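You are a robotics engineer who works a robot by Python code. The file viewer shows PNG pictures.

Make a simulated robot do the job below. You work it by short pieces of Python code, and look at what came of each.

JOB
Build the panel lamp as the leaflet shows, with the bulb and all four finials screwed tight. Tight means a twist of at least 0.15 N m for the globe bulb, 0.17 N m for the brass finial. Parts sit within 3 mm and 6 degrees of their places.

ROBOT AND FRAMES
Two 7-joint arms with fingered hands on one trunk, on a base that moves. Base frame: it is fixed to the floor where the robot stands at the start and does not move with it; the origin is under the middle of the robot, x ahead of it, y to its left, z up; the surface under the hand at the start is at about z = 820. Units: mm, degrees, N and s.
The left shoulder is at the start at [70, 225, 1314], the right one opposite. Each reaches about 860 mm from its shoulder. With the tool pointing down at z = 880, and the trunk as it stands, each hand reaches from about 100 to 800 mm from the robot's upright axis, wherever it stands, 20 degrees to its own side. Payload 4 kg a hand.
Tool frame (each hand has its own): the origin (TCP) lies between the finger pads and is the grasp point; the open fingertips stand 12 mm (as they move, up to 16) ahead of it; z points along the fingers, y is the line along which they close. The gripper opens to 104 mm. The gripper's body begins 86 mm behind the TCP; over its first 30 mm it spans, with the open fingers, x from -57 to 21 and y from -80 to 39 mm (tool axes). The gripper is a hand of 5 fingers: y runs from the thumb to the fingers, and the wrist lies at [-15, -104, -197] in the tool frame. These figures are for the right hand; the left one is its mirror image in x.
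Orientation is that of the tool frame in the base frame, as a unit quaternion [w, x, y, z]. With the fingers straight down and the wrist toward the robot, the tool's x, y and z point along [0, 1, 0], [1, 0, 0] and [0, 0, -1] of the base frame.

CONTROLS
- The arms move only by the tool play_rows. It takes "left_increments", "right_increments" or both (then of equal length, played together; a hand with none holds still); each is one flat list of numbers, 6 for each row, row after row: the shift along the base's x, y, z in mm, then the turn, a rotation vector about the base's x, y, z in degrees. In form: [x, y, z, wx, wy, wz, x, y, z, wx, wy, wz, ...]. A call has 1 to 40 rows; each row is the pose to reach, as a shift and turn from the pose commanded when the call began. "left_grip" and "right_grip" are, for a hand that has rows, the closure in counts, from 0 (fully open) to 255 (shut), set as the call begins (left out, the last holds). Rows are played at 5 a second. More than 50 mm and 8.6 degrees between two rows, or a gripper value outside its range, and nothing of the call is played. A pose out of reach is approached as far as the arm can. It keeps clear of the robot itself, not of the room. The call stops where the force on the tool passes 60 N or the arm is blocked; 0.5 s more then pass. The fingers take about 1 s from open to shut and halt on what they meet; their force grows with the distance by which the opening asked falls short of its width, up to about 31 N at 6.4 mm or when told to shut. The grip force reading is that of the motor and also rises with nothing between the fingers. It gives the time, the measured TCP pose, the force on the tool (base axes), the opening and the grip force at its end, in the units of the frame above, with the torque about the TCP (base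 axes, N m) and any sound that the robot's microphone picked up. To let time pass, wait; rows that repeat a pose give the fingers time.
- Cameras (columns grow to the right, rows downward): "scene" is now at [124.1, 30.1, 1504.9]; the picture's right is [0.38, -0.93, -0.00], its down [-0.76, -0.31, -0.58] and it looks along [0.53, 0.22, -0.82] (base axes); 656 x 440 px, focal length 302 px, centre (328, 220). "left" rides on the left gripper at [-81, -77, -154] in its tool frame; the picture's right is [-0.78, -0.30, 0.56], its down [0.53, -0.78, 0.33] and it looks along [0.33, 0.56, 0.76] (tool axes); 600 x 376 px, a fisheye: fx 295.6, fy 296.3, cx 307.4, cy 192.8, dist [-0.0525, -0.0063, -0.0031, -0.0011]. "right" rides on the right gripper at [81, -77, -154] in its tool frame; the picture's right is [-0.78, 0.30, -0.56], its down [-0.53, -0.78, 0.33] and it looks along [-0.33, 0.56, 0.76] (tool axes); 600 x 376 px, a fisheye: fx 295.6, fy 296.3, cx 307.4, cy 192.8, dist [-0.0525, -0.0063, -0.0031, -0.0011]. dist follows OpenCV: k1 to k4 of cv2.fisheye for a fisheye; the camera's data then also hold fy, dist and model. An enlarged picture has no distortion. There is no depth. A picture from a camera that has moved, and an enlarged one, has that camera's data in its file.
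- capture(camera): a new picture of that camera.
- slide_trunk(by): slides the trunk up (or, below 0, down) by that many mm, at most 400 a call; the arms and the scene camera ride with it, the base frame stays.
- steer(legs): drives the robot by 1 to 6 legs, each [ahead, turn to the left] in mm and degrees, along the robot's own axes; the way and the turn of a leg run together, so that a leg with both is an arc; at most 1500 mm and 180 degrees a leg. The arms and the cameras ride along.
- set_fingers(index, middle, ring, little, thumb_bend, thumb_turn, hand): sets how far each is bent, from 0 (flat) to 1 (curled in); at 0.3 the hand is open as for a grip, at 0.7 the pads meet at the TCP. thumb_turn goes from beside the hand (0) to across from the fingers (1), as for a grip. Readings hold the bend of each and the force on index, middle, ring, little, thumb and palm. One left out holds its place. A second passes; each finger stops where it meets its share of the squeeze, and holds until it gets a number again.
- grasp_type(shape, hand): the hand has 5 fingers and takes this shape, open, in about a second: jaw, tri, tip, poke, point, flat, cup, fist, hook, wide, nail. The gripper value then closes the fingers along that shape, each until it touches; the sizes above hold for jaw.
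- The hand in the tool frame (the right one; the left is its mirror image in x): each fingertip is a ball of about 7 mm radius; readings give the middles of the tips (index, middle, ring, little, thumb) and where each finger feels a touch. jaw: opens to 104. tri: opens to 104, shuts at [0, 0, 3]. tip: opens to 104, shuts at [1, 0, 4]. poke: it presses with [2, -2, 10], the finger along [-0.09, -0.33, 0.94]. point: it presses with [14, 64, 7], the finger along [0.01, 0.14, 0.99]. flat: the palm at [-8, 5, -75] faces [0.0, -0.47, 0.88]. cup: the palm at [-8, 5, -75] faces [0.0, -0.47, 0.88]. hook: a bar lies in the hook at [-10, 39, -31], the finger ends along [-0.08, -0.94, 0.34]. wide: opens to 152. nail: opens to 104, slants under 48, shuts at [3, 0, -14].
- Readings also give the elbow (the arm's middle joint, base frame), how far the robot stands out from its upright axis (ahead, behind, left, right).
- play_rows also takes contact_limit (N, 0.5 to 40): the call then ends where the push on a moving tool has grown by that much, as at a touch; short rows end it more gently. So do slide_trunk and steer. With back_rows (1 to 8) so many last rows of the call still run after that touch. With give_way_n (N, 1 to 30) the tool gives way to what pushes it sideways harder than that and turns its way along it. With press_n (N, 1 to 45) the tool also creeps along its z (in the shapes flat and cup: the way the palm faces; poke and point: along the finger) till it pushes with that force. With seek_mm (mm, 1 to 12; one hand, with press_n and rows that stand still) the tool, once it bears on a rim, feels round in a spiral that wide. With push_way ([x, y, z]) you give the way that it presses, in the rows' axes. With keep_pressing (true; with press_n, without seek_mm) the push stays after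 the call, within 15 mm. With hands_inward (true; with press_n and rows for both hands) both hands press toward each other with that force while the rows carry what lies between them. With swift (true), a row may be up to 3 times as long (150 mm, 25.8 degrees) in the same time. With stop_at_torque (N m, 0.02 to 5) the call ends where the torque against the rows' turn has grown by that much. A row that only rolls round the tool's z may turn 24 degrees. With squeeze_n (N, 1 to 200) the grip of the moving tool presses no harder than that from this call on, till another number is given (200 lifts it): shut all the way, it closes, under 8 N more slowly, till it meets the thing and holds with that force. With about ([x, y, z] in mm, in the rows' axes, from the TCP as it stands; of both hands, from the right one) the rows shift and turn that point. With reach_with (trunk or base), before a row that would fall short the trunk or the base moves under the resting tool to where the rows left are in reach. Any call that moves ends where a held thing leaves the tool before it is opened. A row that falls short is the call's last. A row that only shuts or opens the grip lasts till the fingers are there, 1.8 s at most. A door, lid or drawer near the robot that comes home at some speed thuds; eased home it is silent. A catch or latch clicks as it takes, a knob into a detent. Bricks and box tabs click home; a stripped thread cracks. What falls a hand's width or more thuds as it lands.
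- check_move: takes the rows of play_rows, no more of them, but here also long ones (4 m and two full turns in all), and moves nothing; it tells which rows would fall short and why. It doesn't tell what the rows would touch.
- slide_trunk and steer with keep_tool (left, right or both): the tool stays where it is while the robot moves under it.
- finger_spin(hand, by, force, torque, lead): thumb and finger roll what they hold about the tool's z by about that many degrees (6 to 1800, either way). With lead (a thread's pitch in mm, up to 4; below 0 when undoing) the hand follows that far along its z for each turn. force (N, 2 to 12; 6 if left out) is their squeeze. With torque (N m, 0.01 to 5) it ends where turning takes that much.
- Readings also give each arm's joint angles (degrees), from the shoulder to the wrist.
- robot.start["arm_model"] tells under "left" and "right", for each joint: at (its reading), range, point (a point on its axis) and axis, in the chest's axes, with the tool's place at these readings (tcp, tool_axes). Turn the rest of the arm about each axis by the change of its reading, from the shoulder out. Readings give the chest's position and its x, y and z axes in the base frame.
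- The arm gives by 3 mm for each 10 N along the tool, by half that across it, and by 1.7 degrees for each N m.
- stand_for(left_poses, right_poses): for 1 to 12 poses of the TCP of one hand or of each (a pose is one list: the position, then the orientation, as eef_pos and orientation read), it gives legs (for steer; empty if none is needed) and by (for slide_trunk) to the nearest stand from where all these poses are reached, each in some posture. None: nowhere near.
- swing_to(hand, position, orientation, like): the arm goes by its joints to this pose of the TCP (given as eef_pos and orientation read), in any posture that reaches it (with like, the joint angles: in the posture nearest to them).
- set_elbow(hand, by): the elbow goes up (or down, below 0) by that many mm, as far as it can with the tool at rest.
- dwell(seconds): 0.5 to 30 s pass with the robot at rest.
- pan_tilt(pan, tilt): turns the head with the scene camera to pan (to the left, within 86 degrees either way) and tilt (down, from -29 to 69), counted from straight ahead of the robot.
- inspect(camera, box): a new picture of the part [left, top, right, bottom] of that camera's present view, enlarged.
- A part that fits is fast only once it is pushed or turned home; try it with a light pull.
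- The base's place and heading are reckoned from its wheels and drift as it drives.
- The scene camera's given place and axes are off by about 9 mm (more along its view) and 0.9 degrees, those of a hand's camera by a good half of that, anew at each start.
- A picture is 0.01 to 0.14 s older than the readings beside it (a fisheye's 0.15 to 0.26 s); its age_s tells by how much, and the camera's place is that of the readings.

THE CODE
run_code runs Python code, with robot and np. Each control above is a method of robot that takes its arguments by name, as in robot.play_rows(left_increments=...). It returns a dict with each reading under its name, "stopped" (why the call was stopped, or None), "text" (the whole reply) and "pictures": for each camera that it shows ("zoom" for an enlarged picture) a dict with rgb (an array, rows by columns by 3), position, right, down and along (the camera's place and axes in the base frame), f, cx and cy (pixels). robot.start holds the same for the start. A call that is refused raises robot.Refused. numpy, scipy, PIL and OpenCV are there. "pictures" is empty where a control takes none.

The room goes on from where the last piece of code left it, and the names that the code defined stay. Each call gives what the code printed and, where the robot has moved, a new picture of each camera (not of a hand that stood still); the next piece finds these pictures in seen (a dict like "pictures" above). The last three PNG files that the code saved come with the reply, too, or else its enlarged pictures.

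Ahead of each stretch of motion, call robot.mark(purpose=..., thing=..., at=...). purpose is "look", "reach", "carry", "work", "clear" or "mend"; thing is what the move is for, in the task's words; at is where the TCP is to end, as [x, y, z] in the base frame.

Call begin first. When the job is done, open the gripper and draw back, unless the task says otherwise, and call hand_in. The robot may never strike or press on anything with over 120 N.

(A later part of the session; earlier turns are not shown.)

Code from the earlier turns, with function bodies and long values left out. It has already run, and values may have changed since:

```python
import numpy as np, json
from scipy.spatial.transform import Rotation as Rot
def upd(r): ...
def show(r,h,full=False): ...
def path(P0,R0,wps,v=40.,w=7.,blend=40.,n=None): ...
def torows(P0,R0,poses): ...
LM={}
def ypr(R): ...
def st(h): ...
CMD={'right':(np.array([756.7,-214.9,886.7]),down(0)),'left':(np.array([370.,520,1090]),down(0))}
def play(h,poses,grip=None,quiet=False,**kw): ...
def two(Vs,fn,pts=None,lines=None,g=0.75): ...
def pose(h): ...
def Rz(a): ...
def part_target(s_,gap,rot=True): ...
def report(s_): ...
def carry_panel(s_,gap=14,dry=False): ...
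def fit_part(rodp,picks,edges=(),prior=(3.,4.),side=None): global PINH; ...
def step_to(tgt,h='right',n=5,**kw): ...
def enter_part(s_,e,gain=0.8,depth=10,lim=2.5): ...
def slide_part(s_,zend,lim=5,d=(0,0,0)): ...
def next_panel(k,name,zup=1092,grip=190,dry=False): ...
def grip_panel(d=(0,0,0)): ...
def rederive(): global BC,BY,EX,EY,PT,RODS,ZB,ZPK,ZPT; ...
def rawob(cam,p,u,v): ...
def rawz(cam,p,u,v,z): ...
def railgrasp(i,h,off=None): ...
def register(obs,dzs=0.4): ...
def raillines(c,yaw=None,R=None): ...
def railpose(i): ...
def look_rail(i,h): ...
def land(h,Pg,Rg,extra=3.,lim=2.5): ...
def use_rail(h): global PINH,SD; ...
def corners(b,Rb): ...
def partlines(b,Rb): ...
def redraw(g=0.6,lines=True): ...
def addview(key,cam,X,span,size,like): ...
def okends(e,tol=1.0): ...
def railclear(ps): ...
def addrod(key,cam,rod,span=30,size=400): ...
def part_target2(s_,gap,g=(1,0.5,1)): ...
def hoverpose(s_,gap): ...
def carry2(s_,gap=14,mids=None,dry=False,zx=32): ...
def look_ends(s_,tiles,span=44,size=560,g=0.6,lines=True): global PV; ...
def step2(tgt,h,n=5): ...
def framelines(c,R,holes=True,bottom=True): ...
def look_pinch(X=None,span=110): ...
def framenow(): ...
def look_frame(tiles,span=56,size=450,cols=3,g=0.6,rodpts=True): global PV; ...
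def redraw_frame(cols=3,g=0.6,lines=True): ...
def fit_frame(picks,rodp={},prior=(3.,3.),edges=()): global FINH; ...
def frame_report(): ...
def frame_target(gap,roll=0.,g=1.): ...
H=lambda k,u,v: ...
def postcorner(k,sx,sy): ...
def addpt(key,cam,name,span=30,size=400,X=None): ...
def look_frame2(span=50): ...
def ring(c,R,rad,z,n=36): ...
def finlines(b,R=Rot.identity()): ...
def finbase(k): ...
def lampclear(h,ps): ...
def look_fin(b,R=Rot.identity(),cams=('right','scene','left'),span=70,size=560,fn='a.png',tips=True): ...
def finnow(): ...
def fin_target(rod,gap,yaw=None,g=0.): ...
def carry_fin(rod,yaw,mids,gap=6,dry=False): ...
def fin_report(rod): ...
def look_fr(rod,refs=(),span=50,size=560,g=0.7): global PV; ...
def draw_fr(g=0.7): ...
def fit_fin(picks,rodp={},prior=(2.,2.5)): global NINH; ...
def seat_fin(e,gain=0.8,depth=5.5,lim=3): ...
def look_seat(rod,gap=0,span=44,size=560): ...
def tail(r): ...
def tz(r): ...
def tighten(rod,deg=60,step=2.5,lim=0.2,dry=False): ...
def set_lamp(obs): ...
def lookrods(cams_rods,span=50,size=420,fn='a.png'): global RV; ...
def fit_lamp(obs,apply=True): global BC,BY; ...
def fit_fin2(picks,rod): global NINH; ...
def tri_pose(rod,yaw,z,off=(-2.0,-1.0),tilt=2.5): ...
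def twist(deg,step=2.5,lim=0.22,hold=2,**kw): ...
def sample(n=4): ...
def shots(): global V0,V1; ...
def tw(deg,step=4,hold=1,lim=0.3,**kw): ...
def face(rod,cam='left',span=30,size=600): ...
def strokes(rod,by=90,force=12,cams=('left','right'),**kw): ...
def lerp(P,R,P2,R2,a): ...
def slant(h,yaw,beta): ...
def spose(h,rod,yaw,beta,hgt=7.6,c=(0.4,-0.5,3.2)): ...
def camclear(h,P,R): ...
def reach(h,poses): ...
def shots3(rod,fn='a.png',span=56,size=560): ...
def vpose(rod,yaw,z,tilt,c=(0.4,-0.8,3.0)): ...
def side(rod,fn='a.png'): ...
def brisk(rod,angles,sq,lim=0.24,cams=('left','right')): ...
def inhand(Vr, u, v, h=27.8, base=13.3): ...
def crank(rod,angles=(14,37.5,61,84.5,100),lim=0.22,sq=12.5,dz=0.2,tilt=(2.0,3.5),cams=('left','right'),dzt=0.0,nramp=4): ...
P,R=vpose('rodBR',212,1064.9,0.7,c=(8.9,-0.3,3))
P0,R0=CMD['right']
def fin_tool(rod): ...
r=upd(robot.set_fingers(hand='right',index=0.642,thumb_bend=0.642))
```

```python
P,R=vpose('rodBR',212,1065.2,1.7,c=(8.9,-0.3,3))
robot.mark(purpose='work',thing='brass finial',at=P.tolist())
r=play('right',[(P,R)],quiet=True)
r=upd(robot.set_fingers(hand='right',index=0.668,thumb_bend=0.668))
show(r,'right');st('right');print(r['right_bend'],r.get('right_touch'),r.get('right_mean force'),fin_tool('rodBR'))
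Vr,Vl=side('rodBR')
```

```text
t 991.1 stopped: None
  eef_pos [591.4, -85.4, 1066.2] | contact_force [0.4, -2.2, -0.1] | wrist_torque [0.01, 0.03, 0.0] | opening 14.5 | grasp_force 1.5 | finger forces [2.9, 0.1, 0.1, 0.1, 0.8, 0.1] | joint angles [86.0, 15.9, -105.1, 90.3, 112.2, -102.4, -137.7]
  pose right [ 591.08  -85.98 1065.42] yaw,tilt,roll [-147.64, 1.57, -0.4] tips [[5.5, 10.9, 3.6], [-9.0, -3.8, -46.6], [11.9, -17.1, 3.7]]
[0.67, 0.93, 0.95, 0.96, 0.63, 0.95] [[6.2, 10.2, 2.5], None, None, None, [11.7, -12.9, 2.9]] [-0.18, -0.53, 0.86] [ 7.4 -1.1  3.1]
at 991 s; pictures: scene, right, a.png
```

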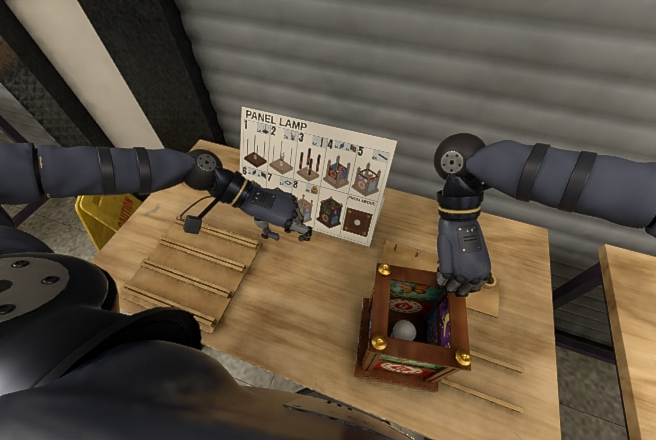

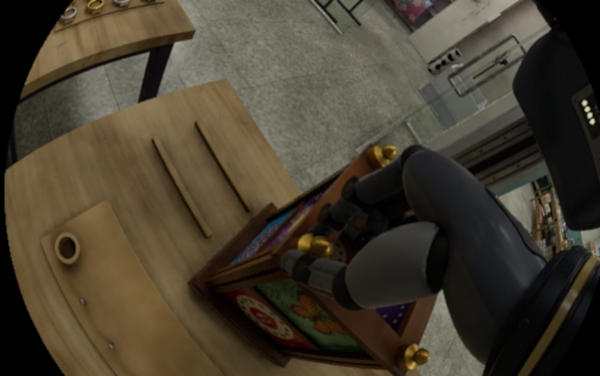

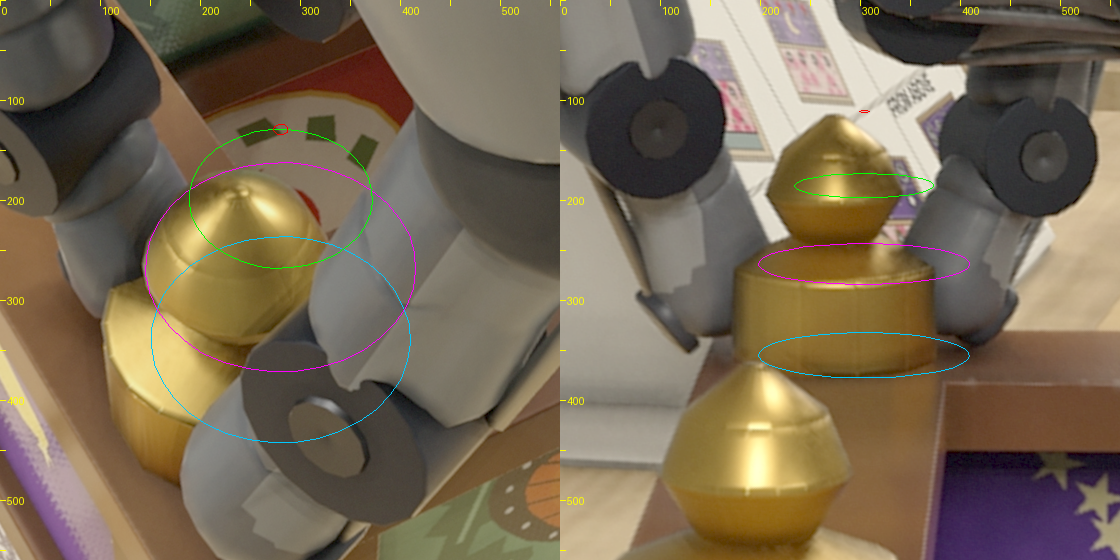

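```python
for k in range(2):
    r=upd(robot.dwell(seconds=0.5));print(r['right_finger forces'],r['right_fingertips'][0],r['right_fingertips'][4],r.get('right_touch'),r.get('right_mean force'),r['right_eef_pos'],r['left_eef_pos'],r['right_grasp_force'])
Vr,Vl=side('rodBR')
```

```text
[3.1, 0.1, 0.0, 0.0, 1.1, 0.0] [5.7, 11.0, 3.4] [13.1, -15.7, 4.4] [[5.1, 9.7, 3.6], None, None, None, [12.8, -12.5, 3.5]] [-0.59, -1.97, 0.09] [590.0, -85.5, 1065.2] [575.3, 238.7, 1019.8] 2.4
[2.8, 0.0, 0.0, 0.0, 0.3, 0.1] [4.9, 11.2, 4.8] [19.9, -14.9, 2.9] [[4.8, 9.2, 4.1], None, None, None, None] [-1.27, -1.8, -0.03] [589.6, -85.5, 1065.2] [575.1, 238.6, 1019.9] 1.1
at 992 s; pictures: scene, a.png
```

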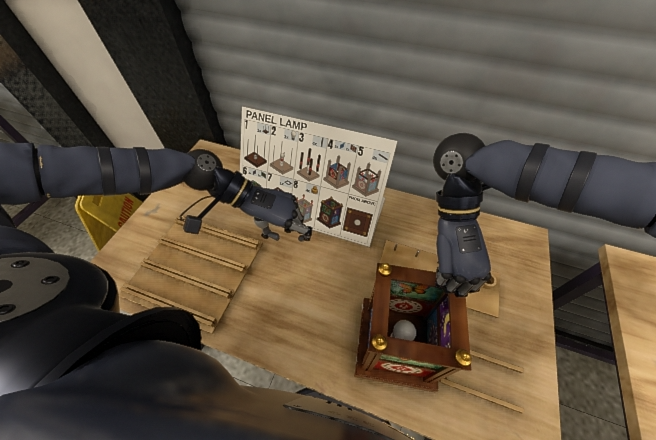

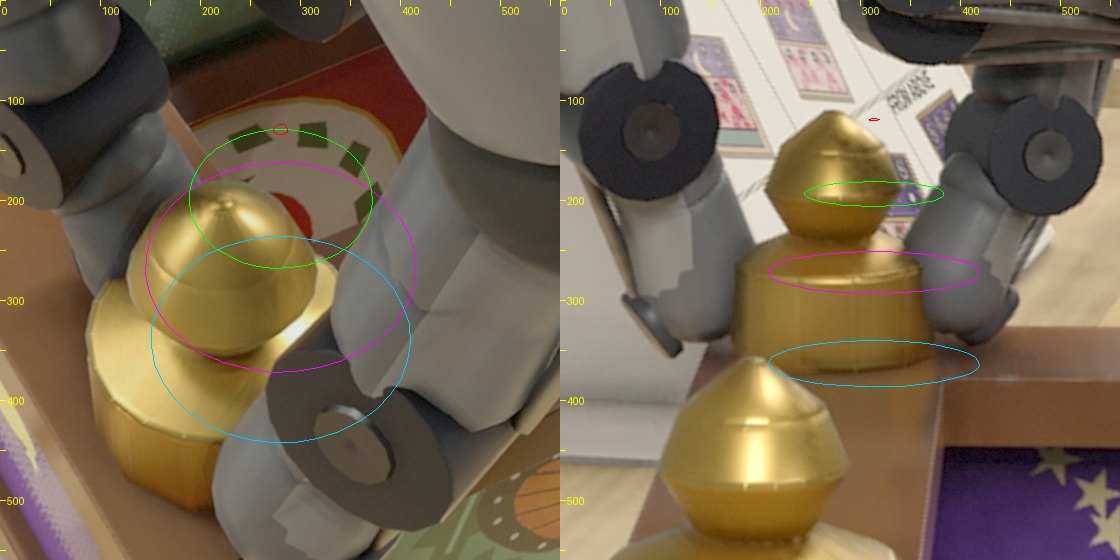

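```python
for y in (262,255,250,240,230,120,100,80,60,40):
    P,R=vpose('rodBR',y,1072.5,0,c=(-2.5,1,3))
    P0,R0=CMD['right']
    ys=np.linspace(212,y,int(abs(y-212)/8)+2)[1:]
    ps=[vpose('rodBR',a,1072.5,0,c=(-2.5,1,3)) for a in ys]
    print(y,robot.check_move(right_increments=torows(P0,R0,ps))['text'].split('\n')[0][:200])
```

```text
262 every row is in reach
255 every row is in reach
250 every row is in reach
240 every row is in reach
230 every row is in reach
120 every row is in reach
100 every row is in reach
80 every row is in reach
60 every row is in reach
40 every row is in reach
at 992 s; pictures: scene
```

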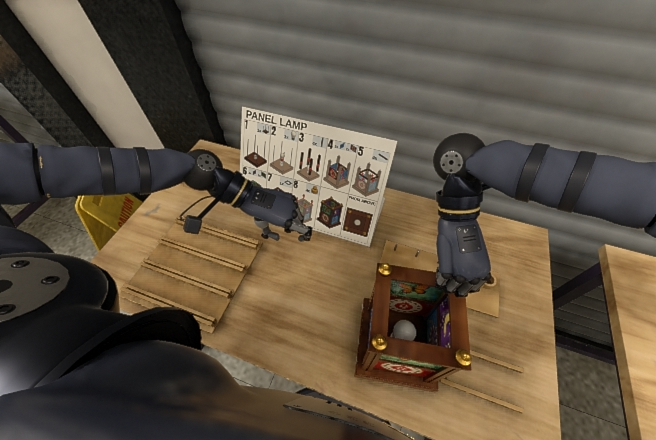

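```python
P0,R0=CMD['right']
Pu,Ru=vpose('rodBR',212,1100,0,c=(-2.5,1,3))
robot.mark(purpose='mend',thing='brass finial',at=Pu.tolist())
ps=[(P0+[0,0,1.5],R0),(P0+[0,0,8],R0),lerp(P0+[0,0,8],R0,Pu,Ru,0.45),lerp(P0+[0,0,8],R0,Pu,Ru,0.85),(Pu,Ru)]
r=play('right',ps,grip=150,quiet=True);show(r,'right');st('right')
r=upd(robot.grasp_type(shape='tri',hand='right'));show(r,'right');print(r['right_fingertips'])
RV=lookrods([('left','rodBR'),('right','rodBR'),('scene','rodFL')],span=50)
```

```text
t 993.5 stopped: None
  eef_pos [596.2, -94.4, 1100.8] | contact_force [-0.3, -0.1, 0.0] | wrist_torque [0.0, -0.02, 0.02] | opening 42.3 | grasp_force 0.0 | finger forces [0.0, 0.1, 0.0, 0.0, 0.1, 0.1] | joint angles [89.2, 18.6, -102.5, 93.3, 113.6, -104.8, -136.9]
   ["right joints allow a turn about the tool's z of: [280.0, -50.0]"]
  pose right [ 597.11  -94.04 1101.03] yaw,tilt,roll [-147.61, 0.05, -0.13] tips [[0.4, 29.1, 4.1], [-9.0, -3.8, -46.6], [0.5, -28.1, 4.3]]
t 994.4 stopped: None
  eef_pos [596.5, -94.4, 1100.7] | contact_force [-1.0, -0.3, -1.0] | wrist_torque [0.01, 0.03, 0.01] | opening 95.0 | grasp_force 0.1 | finger forces [0.1, 0.1, 0.1, 0.0, 0.1, 0.0] | joint angles [89.2, 18.5, -102.5, 93.2, 113.6, -104.8, -136.9]
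[[7.6, 54.3, 5.0], [-8.6, 54.8, 3.9], [-25.4, -7.3, -55.2], [-35.8, -8.2, -61.9], [0.0, -58.4, 1.0]]
at 995 s; pictures: scene, right, a.png
```

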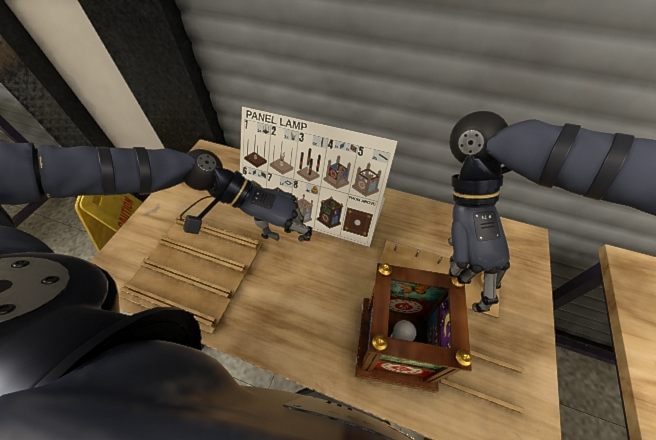

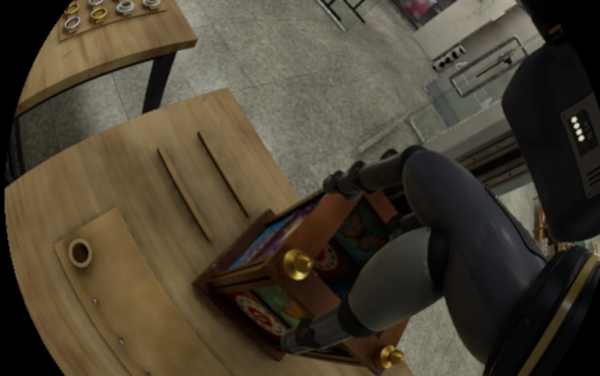

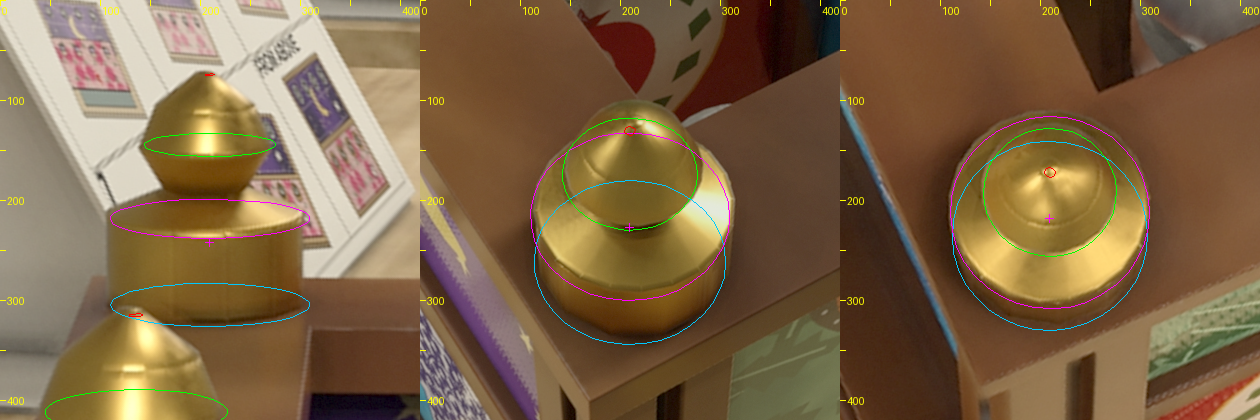

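```python
P,R=vpose('rodBR',212,1072.0,0,c=(-0.3,1.0,3))
robot.mark(purpose='reach',thing='brass finial',at=P.tolist())
r=play('right',path(*CMD['right'],[(P,R)],v=8),grip=178,quiet=True);show(r,'right');st('right');print(fin_tool('rodBR'))
Vr,Vl=side('rodBR')
```

```text
t 996.5 stopped: None
  eef_pos [597.8, -89.7, 1072.4] | contact_force [0.5, -1.2, 0.1] | wrist_torque [-0.02, -0.08, -0.02] | opening 32.5 | grasp_force 0.0 | finger forces [0.0, 0.0, 0.0, 0.1, 0.0, 0.0] | joint angles [88.2, 17.4, -105.1, 91.9, 112.6, -102.2, -138.0]
   ["right joints allow a turn about the tool's z of: [280.0, -50.0]"]
  pose right [ 596.97  -90.34 1072.06] yaw,tilt,roll [-147.68, 0.12, -0.11] tips [[9.4, 21.5, 4.7], [-8.6, 21.9, 3.1], [-0.2, -21.9, 1.8]]
[0.6 1.6 9.9]
at 996 s; pictures: scene, right, a.png
```

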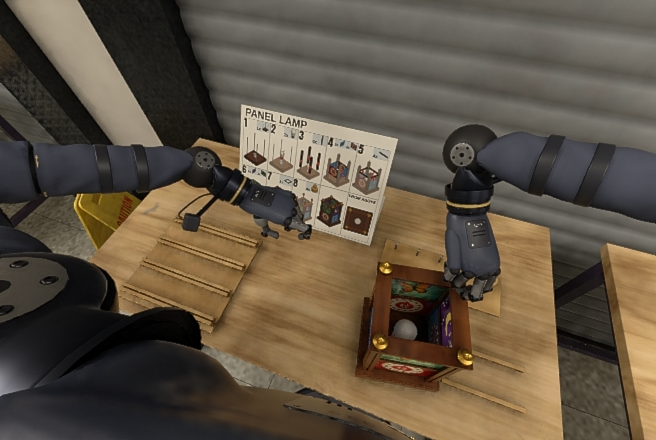

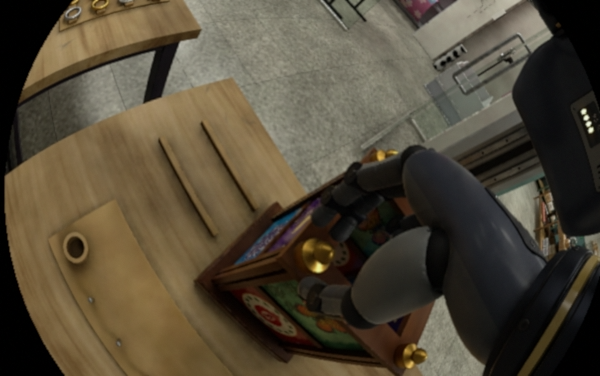

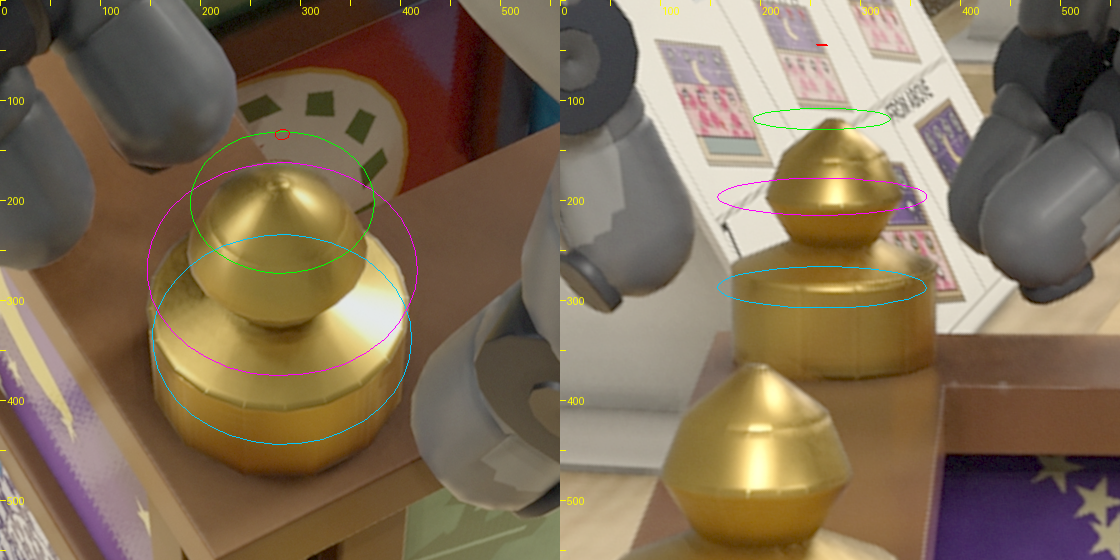

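```python
P,R=CMD['right']
robot.mark(purpose='work',thing='brass finial',at=P.tolist())
r=play('right',[(P,R)]*4,grip=255,squeeze_n=7.5,quiet=True);show(r,'right');st('right');print(fin_tool('rodBR'),r.get('right_touch'),r.get('right_mean force'))
Vr,Vl=side('rodBR')
```

```text
t 998.4 stopped: None
  eef_pos [597.3, -91.5, 1072.7] | contact_force [0.0, 0.6, 2.4] | wrist_torque [-0.01, 0.1, 0.0] | opening 9.6 | grasp_force 7.2 | finger forces [2.5, 4.5, 0.1, 0.2, 7.0, 0.1] | joint angles [88.3, 17.4, -105.0, 91.9, 112.7, -102.3, -138.0]
   ["right joints allow a turn about the tool's z of: [280.0, -50.0]"]
  pose right [ 596.88  -91.14 1072.86] yaw,tilt,roll [-147.65, 0.19, -0.19] tips [[8.6, 11.3, 3.6], [-8.6, 12.7, 3.7], [-0.1, -13.3, 3.0]]
[-0.1  1.  10.7] [[6.1, 7.4, 5.4], [-5.3, 11.4, 10.6], None, None, [-0.1, -8.3, 2.9]] [-0.01, 0.31, 0.96]
at 998 s; pictures: scene, right, a.png
```

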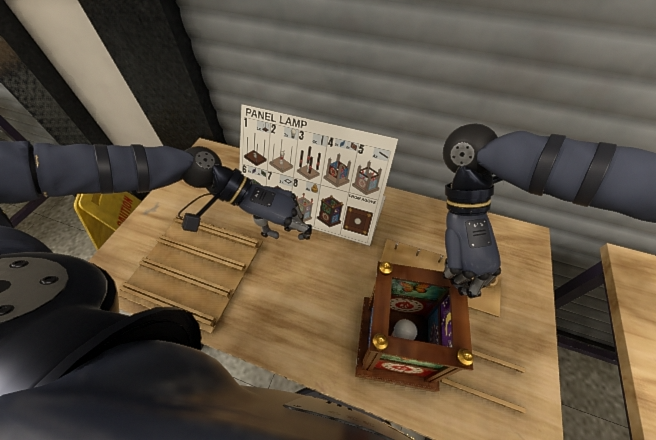

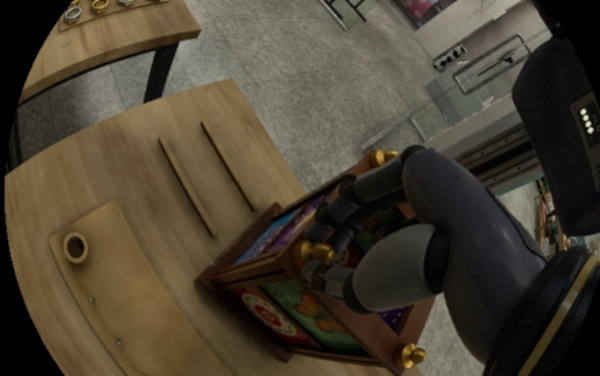

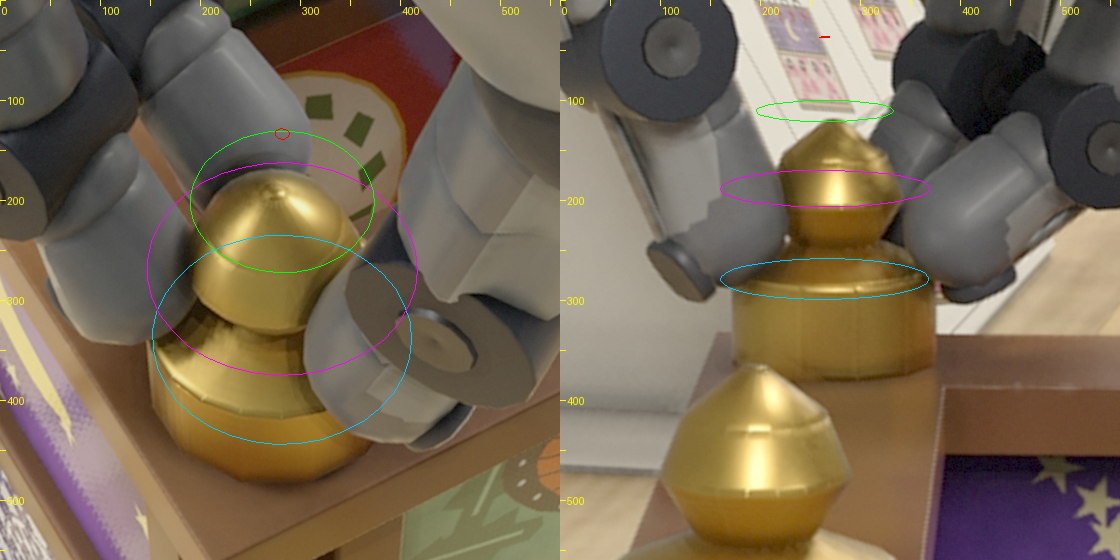

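```python
P,R=CMD['right'];P=P+[0,0,0.5]
r=play('right',[(P,R)]*4,squeeze_n=14,quiet=True);show(r,'right');st('right');print(fin_tool('rodBR'),r.get('right_touch'),r.get('right_mean force'))
Vr,Vl=side('rodBR')
```

```text
t 999.3 stopped: None
  eef_pos [597.3, -91.9, 1072.8] | contact_force [0.4, 0.0, 0.9] | wrist_torque [-0.06, 0.07, -0.01] | opening 7.9 | grasp_force 13.9 | finger forces [5.9, 8.2, 0.0, 0.0, 13.2, 0.0] | joint angles [88.3, 17.4, -105.0, 91.8, 112.8, -102.5, -138.0]
   ["right joints allow a turn about the tool's z of: [280.0, -50.0]"]
  pose right [ 596.84  -91.54 1072.99] yaw,tilt,roll [-147.67, 0.33, -0.17] tips [[7.6, 9.9, 4.7], [-9.6, 11.9, 3.7], [0.0, -11.4, 3.1]]
[-0.4  0.8 10.8] [[5.8, 7.8, 5.1], [-5.6, 10.5, 10.9], None, None, [-0.1, -8.1, 2.9]] [-0.04, 0.84, 1.66]
at 999 s; pictures: scene, a.png
```

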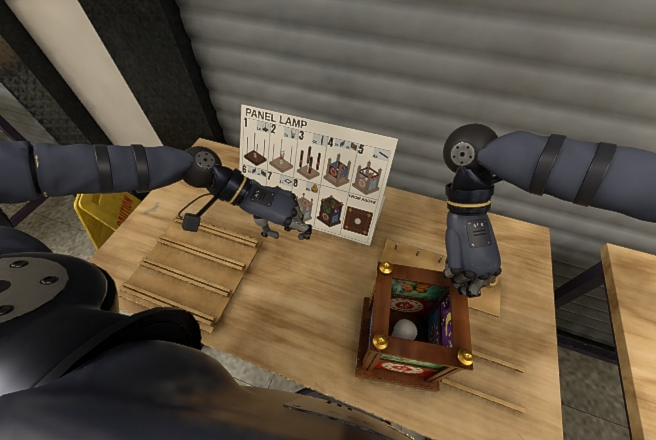

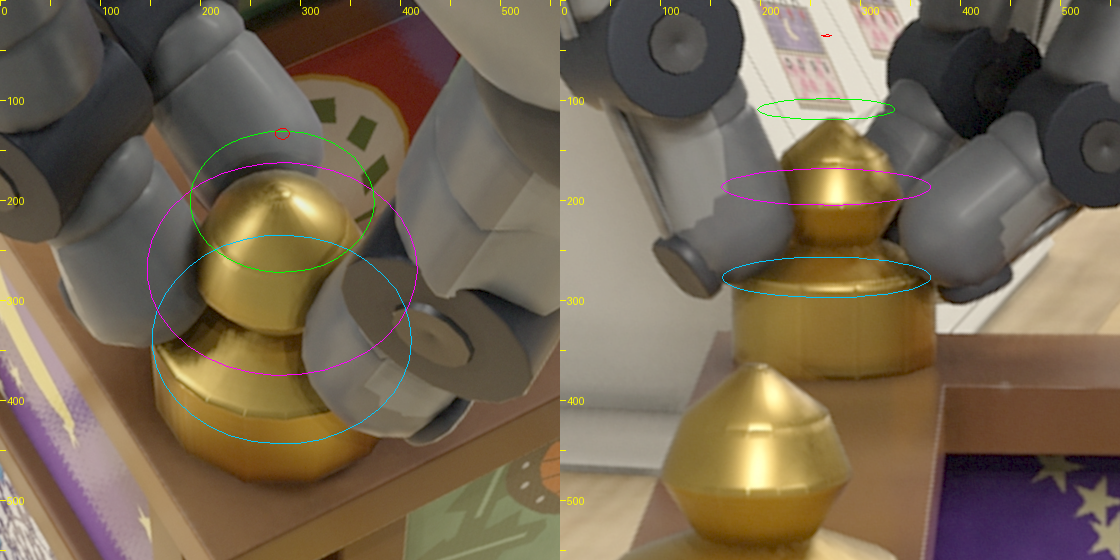

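```python
def turn3(rod,angles,lim=0.22,cams=('left','right'),c=None,**kw):
    B0=[face(rod,k,size=480) for k in cams]
    P,R=CMD['right'];y0=ypr(pose('right')[1])[0]
    ps=[(P,Rz(-a)*R) for a in angles]
    t=robot.check_move(right_increments=torows(P,R,ps))['text'].split('\n')[0]
    if 'every row' not in t: print(t);return None
    robot.mark(purpose='work',thing='brass finial',at=P.tolist())
    r=play('right',ps,stop_at_torque=lim,quiet=True,**kw)
    show(r,'right');st('right');print('turned',round((y0-ypr(pose('right')[1])[0])%360,1),r.get('right_touch'),r.get('right_mean force'))
    B1=[face(rod,k,size=480) for k in cams]
    two([B0[0],B1[0],B0[1],B1[1]],'a.png',g=0.6);return r
r=turn3('rodBR',(8,20,32,44))
```

```text
t 1000.6 stopped: None
  eef_pos [595.4, -92.4, 1073.8] | contact_force [0.4, -1.7, 0.4] | wrist_torque [-0.1, 0.14, 0.15] | opening 7.4 | grasp_force 14.1 | finger forces [9.4, 9.7, 0.0, 0.0, 15.5, 0.0] | joint angles [85.3, 28.1, -101.6, 92.7, 121.3, -86.8, -108.0]
   ["right joints allow a turn about the tool's z of: [90.0, -90.0]"]
  pose right [ 595.47  -92.22 1073.6 ] yaw,tilt,roll [168.26, 0.22, 0.15] tips [[7.3, 9.2, 3.1], [-8.3, 13.4, 3.5], [-6.1, -11.9, 2.9]]
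turned 44.1 [[4.6, 9.0, 7.4], [-5.5, 11.1, 11.2], None, None, [-3.7, -7.2, 1.8]] None
at 1001 s; pictures: scene, right, a.png
```

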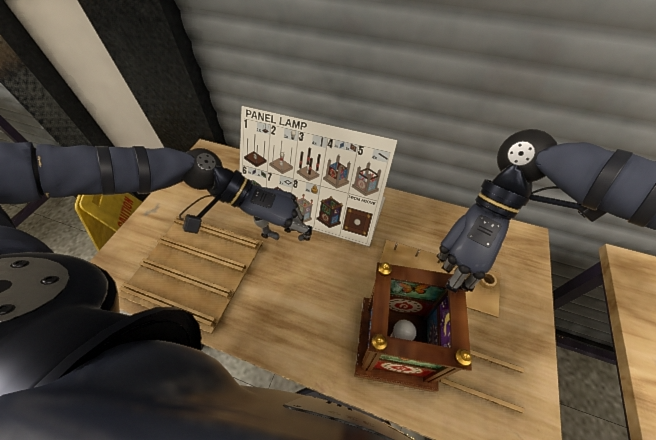

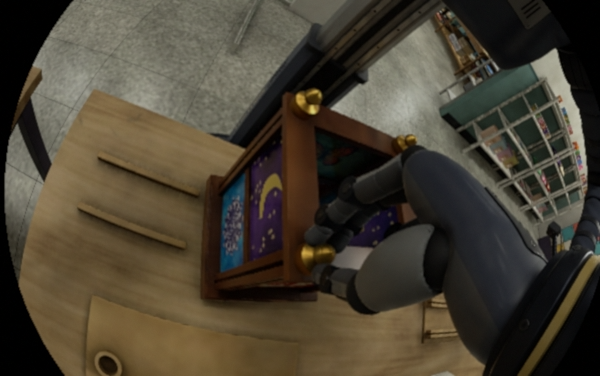

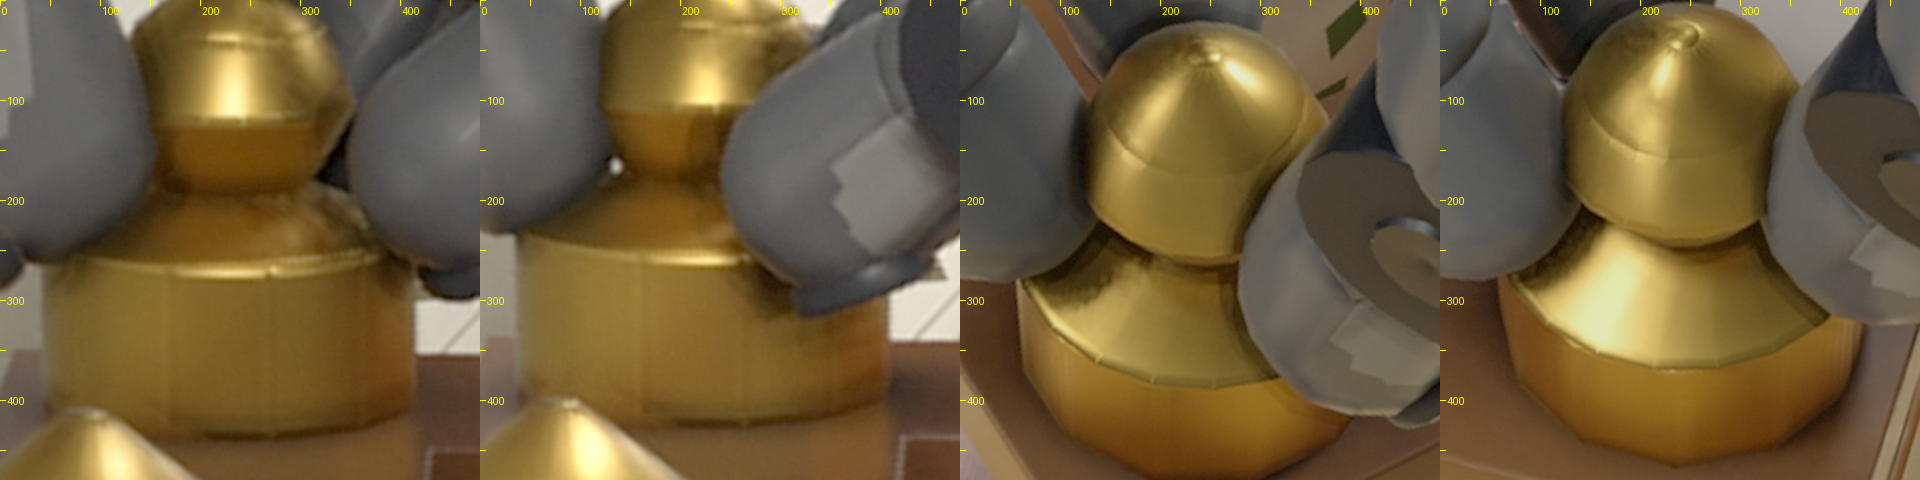

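```python
for k in range(2):
    r=upd(robot.dwell(seconds=0.5));print(r['t'],r['right_wrist_torque'],r.get('right_mean force'),r['right_finger forces'],[r['right_fingertips'][i] for i in (0,1,4)],r.get('right_touch'))
Vr,Vl=side('rodBR')
```

```text
1001.1 [-0.03, 0.16, 0.16] [-0.9, 0.95, 0.05] [8.9, 9.6, 0.0, 0.0, 16.6, 0.0] [[7.9, 10.0, 3.4], [-8.4, 13.6, 4.2], [-4.1, -11.6, 3.3]] [[6.4, 8.1, 6.1], [-3.7, 10.8, 11.6], None, None, [-2.9, -7.6, 1.8]]
1001.6 [0.01, 0.11, 0.12] [0.49, 4.42, 0.11] [12.5, 7.6, 0.1, 0.0, 16.2, 0.0] [[9.1, 10.8, 4.4], [-8.4, 11.4, 2.8], [-1.3, -10.9, 2.7]] [[7.2, 7.6, 5.9], [-5.2, 7.9, 11.2], None, None, [-0.8, -7.4, 1.9]]
at 1002 s; pictures: scene, right, a.png
```

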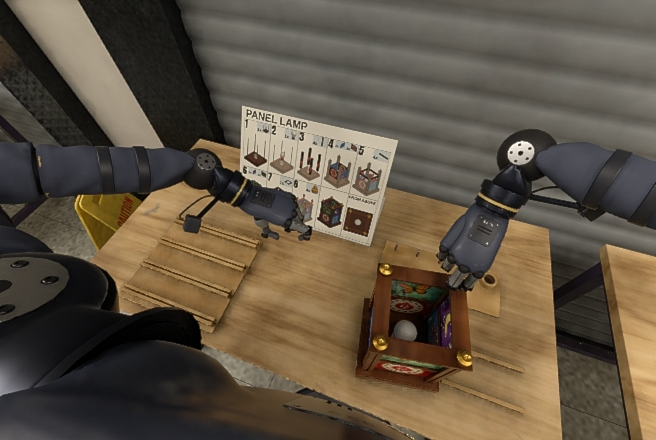

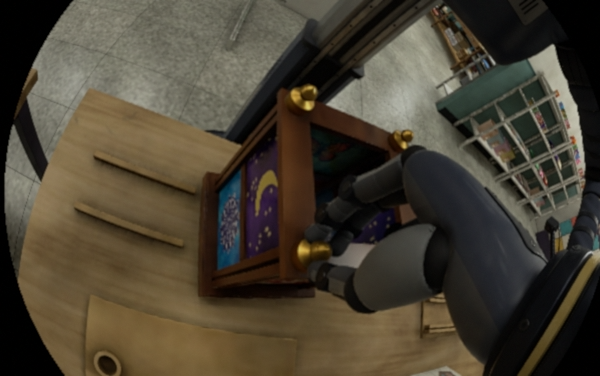

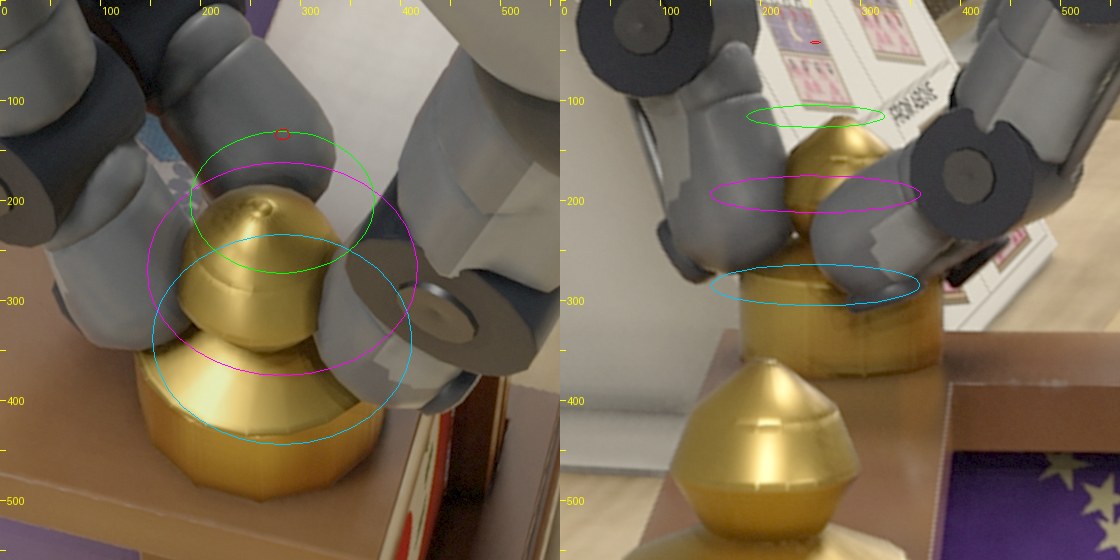

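```python
r=turn3('rodBR',(8,20,32,44,56),lim=0.13)
```

```text
t 1003.0 stopped: None
  eef_pos [602.0, -90.1, 1072.1] | contact_force [6.0, 2.9, 0.0] | wrist_torque [0.03, 0.08, 0.07] | opening 5.3 | grasp_force 14.2 | finger forces [12.5, 0.1, 0.0, 0.1, 16.2, 0.1] | joint angles [86.8, 44.8, -104.3, 108.5, 115.9, -52.9, -62.5]
   ["right joints allow a turn about the tool's z of: [180.0, -150.0]"]
  pose right [ 601.67  -90.24 1072.95] yaw,tilt,roll [112.28, 0.02, -0.12] tips [[8.9, 10.0, 4.2], [-9.3, 2.3, 0.6], [-3.4, -8.5, 2.0]]
turned 56.1 [[8.4, 8.4, 5.0], None, None, None, [-0.2, -5.3, 0.8]] None
at 1003 s; pictures: scene, right, a.png
```

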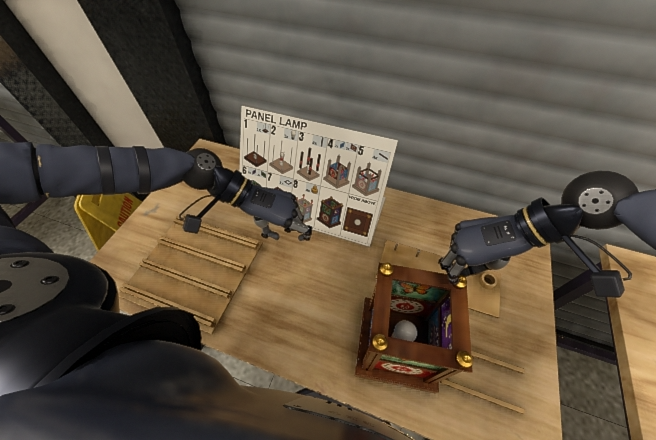

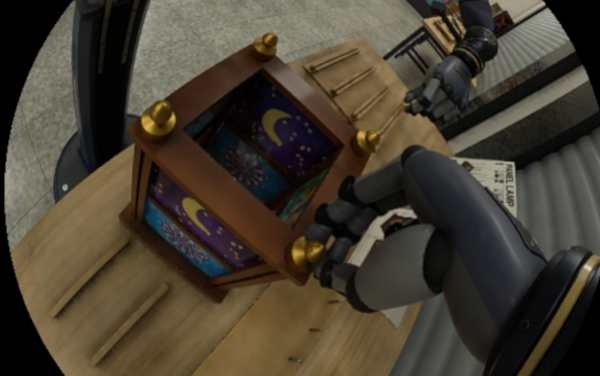

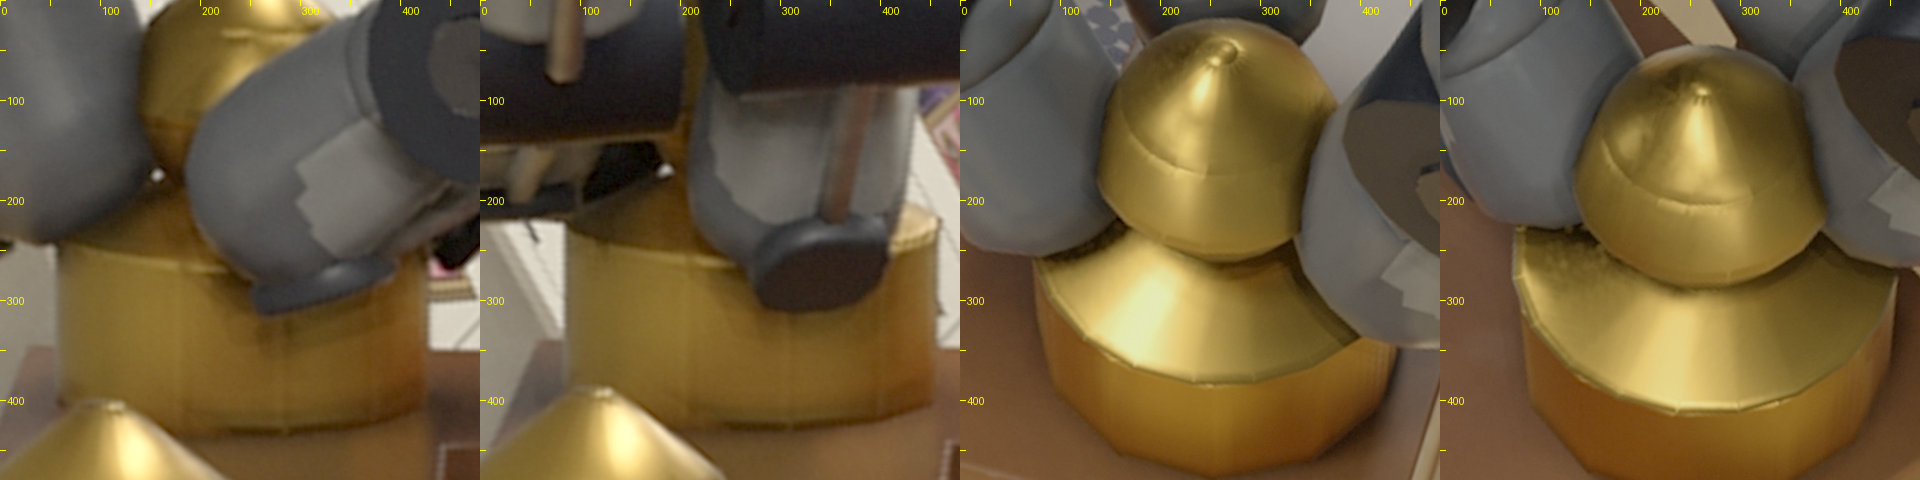

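```python
P0,R0=CMD['right']
P,R=vpose('rodBR',212,1072.5,0,c=(-0.3,1.0,3))
P=P+[-2.0,-1.0,0]
robot.mark(purpose='mend',thing='brass finial',at=P.tolist())
ps=[(P0,R0)]+path(P0,R0,[(P,R)],w=8.3)
r=play('right',ps,grip=170,quiet=True);show(r,'right');st('right')
RV=lookrods([('left','rodBR'),('right','rodBR'),('scene','rodFL'),('scene','rodFR')],span=50)
```

```text
t 1007.9 stopped: None
  eef_pos [594.6, -91.8, 1072.6] | contact_force [0.3, 0.8, -0.1] | wrist_torque [0.01, -0.03, 0.0] | opening 34.6 | grasp_force 0.0 | finger forces [0.0, 0.1, 0.0, 0.1, 0.1, 0.1] | joint angles [87.5, 17.9, -104.3, 92.5, 112.0, -102.7, -137.2]
   ["right joints allow a turn about the tool's z of: [280.0, -50.0]"]
  pose right [ 594.65  -92.28 1072.73] yaw,tilt,roll [-147.9, 0.11, 0.06] tips [[7.9, 23.7, 4.2], [-9.3, 24.0, 4.5], [-0.5, -24.6, 3.2]]
at 1008 s; pictures: scene, right, a.png
```

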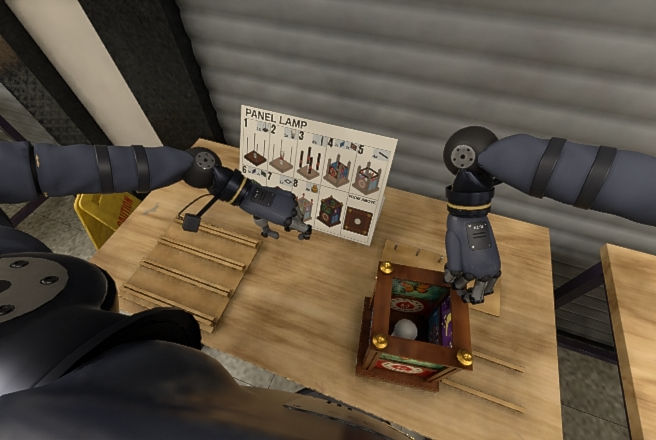

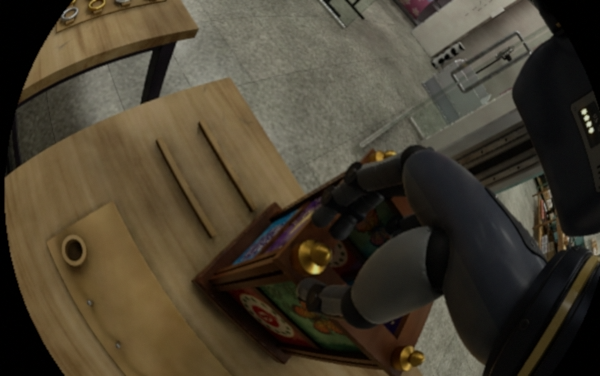

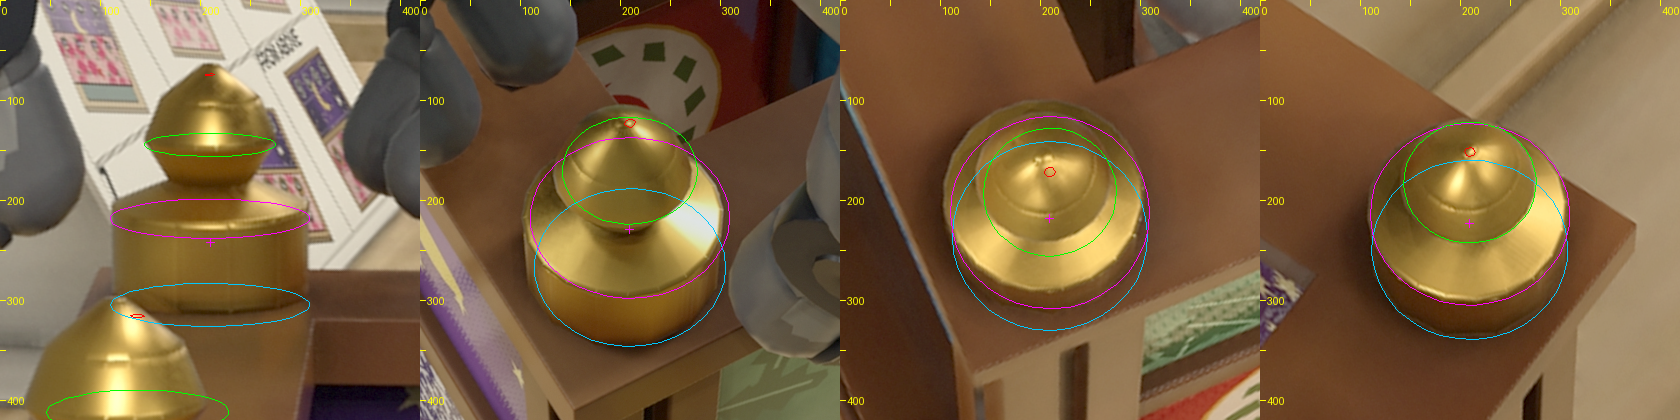

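```python
Vr,Vl=side('rodBR')
```

```text
at 1008 s; pictures: a.png
```

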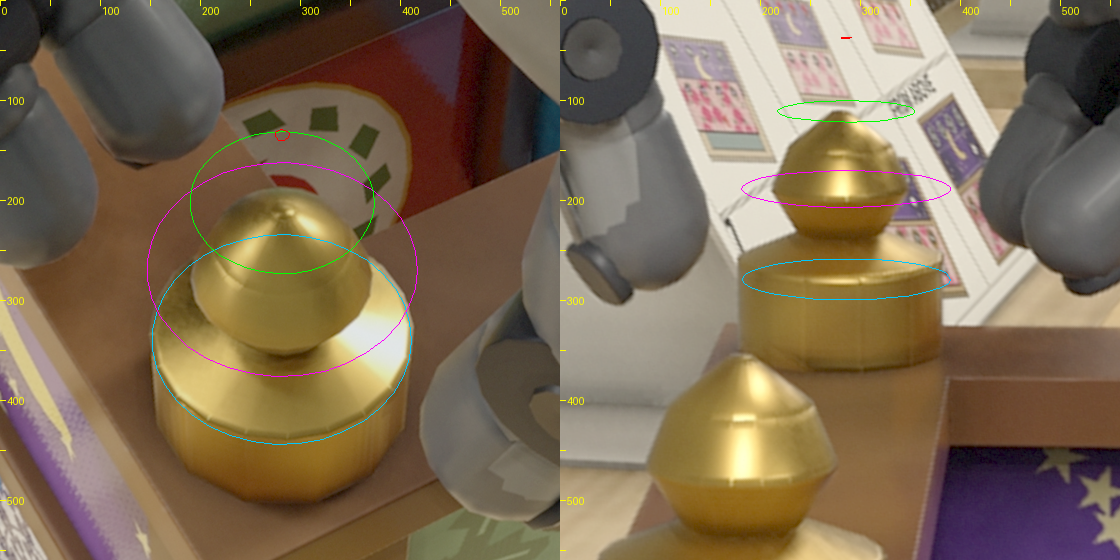

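```python
def apex_tool(Vr,u,v,ztcp=None):
    P,R=pose('right');z=P[2] if ztcp is None else ztcp
    return inhand(Vr,u,v,h=27.8,base=z-1052.7)
print('now',apex_tool(Vr,286,213),'first open',apex_tool(Vr,281,184,1072.1),'7N',apex_tool(Vr,273,194,1072.8),'14N',apex_tool(Vr,281,195,1072.9),'drifted',apex_tool(Vr,262,208,1073.3))
print(CMD['right'][0],pose('right')[0])
```

```text
now [ 0.51 -1.07] first open [-1.26  0.99] 7N [-0.41  1.17] 14N [-0.83  0.63] drifted [1.07 1.14]
[ 594.92  -92.37 1072.5 ] [ 594.65  -92.28 1072.73]
at 1008 s; pictures: none, as the robot has not moved
```

```python
def brief(r,tag=''):
    ft=r['right_fingertips'];ff=r['right_finger forces']
    print(tag,'t',r['t'],'stop',r['stopped'],'P',r['right_eef_pos'],'T',r['right_wrist_torque'],'F',r['right_contact_force'],r.get('right_mean force'),'N',[ff[i] for i in (0,1,4)],'tips',[ft[i] for i in (0,1,4)],'touch',[r['right_touch'][i] for i in (0,1,4)] if r.get('right_touch') else None,r.get('sound'))
def yawof(r):
    q=r['right_orientation'];return ypr(Rot.from_quat([q[1],q[2],q[3],q[0]]))[0]%360
def crank3(rod,shift,sq=11,press=25,angles=(8,20,32,44,56,68),lim=0.22,cams=('left',),npress=3):
    B0=[face(rod,k,size=480) for k in cams]
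    P,R=CMD['right'];P=P+R.apply([shift[0],shift[1],0])
    ps=[(P,Rz(-a)*R) for a in angles]
    t=robot.check_move(right_increments=torows(*CMD['right'],ps))['text'].split('\n')[0]
    if 'every row' not in t: print(t);return None
    robot.mark(purpose='work',thing='brass finial',at=P.tolist())
    log=[]
    r=play('right',[(P,R)]*3,grip=255,squeeze_n=7.5,quiet=True);log.append(('shut',r))
    def good(r,nmin):
        ft=r['right_fingertips'];ff=r['right_finger forces']
        return min(ff[0],ff[1],ff[4])>nmin and abs(ft[4][0])<3.5 and abs(ft[0][1]-ft[1][1])<5
    ok=good(r,1.0)
    kw=dict(press_n=press) if press else {}
    if ok:
        r=upd(robot.play_rows(right_increments=[0.]*6*npress,squeeze_n=sq,**kw,**(dict(keep_pressing=True) if press else {})));log.append(('press',r));ok=good(r,3.0)
    if ok:
        r=upd(robot.play_rows(right_increments=[float(x) for a in angles for x in (0,0,0,0,0,-a)],stop_at_torque=lim,**kw));log.append(('turn',r))
    rr=upd(robot.play_rows(right_increments=[0,0,1.5,0,0,3.*ok, 0,0,3,0,0,6.*ok, 0,0,3,0,0,7.*ok],right_grip=165));log.append(('open',rr))
    CMD['right']=pose('right')
    for k,x in log: brief(x,k);print('    yaw',round(yawof(x),1));tail(x)
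    B1=[face(rod,k,size=480) for k in cams]
    two([b for p in zip(B0,B1) for b in p],'a.png',g=0.6);return log
log=crank3('rodBR',(1.6,-1.75))
```

```text
shut t 1009.0 stop None P [596.4, -93.9, 1073.1] T [-0.02, 0.03, 0.02] F [-0.3, 0.4, 0.4] [0.29, 0.1, 0.47] N [0.5, 0.2, 0.4] tips [[7.9, 13.4, 4.4], [-9.1, 14.9, 3.7], [0.2, -15.6, 4.2]] touch [[7.2, 10.8, 9.4], [-5.3, 11.6, 11.4], None] None
    yaw 212.0
["right joints allow a turn about the tool's z of: [280.0, -50.0]"]
open t 1009.9 stop None P [597.5, -92.4, 1075.7] T [-0.04, 0.03, 0.0] F [0.1, 0.6, -1.1] None N [0.0, 0.0, 0.1] tips [[8.9, 25.1, 4.3], [-8.6, 24.8, 3.9], [-0.5, -26.9, 3.6]] touch None None
    yaw 212.0
["right joints allow a turn about the tool's z of: [280.0, -50.0]"]
at 1010 s; pictures: scene, right, a.png
```

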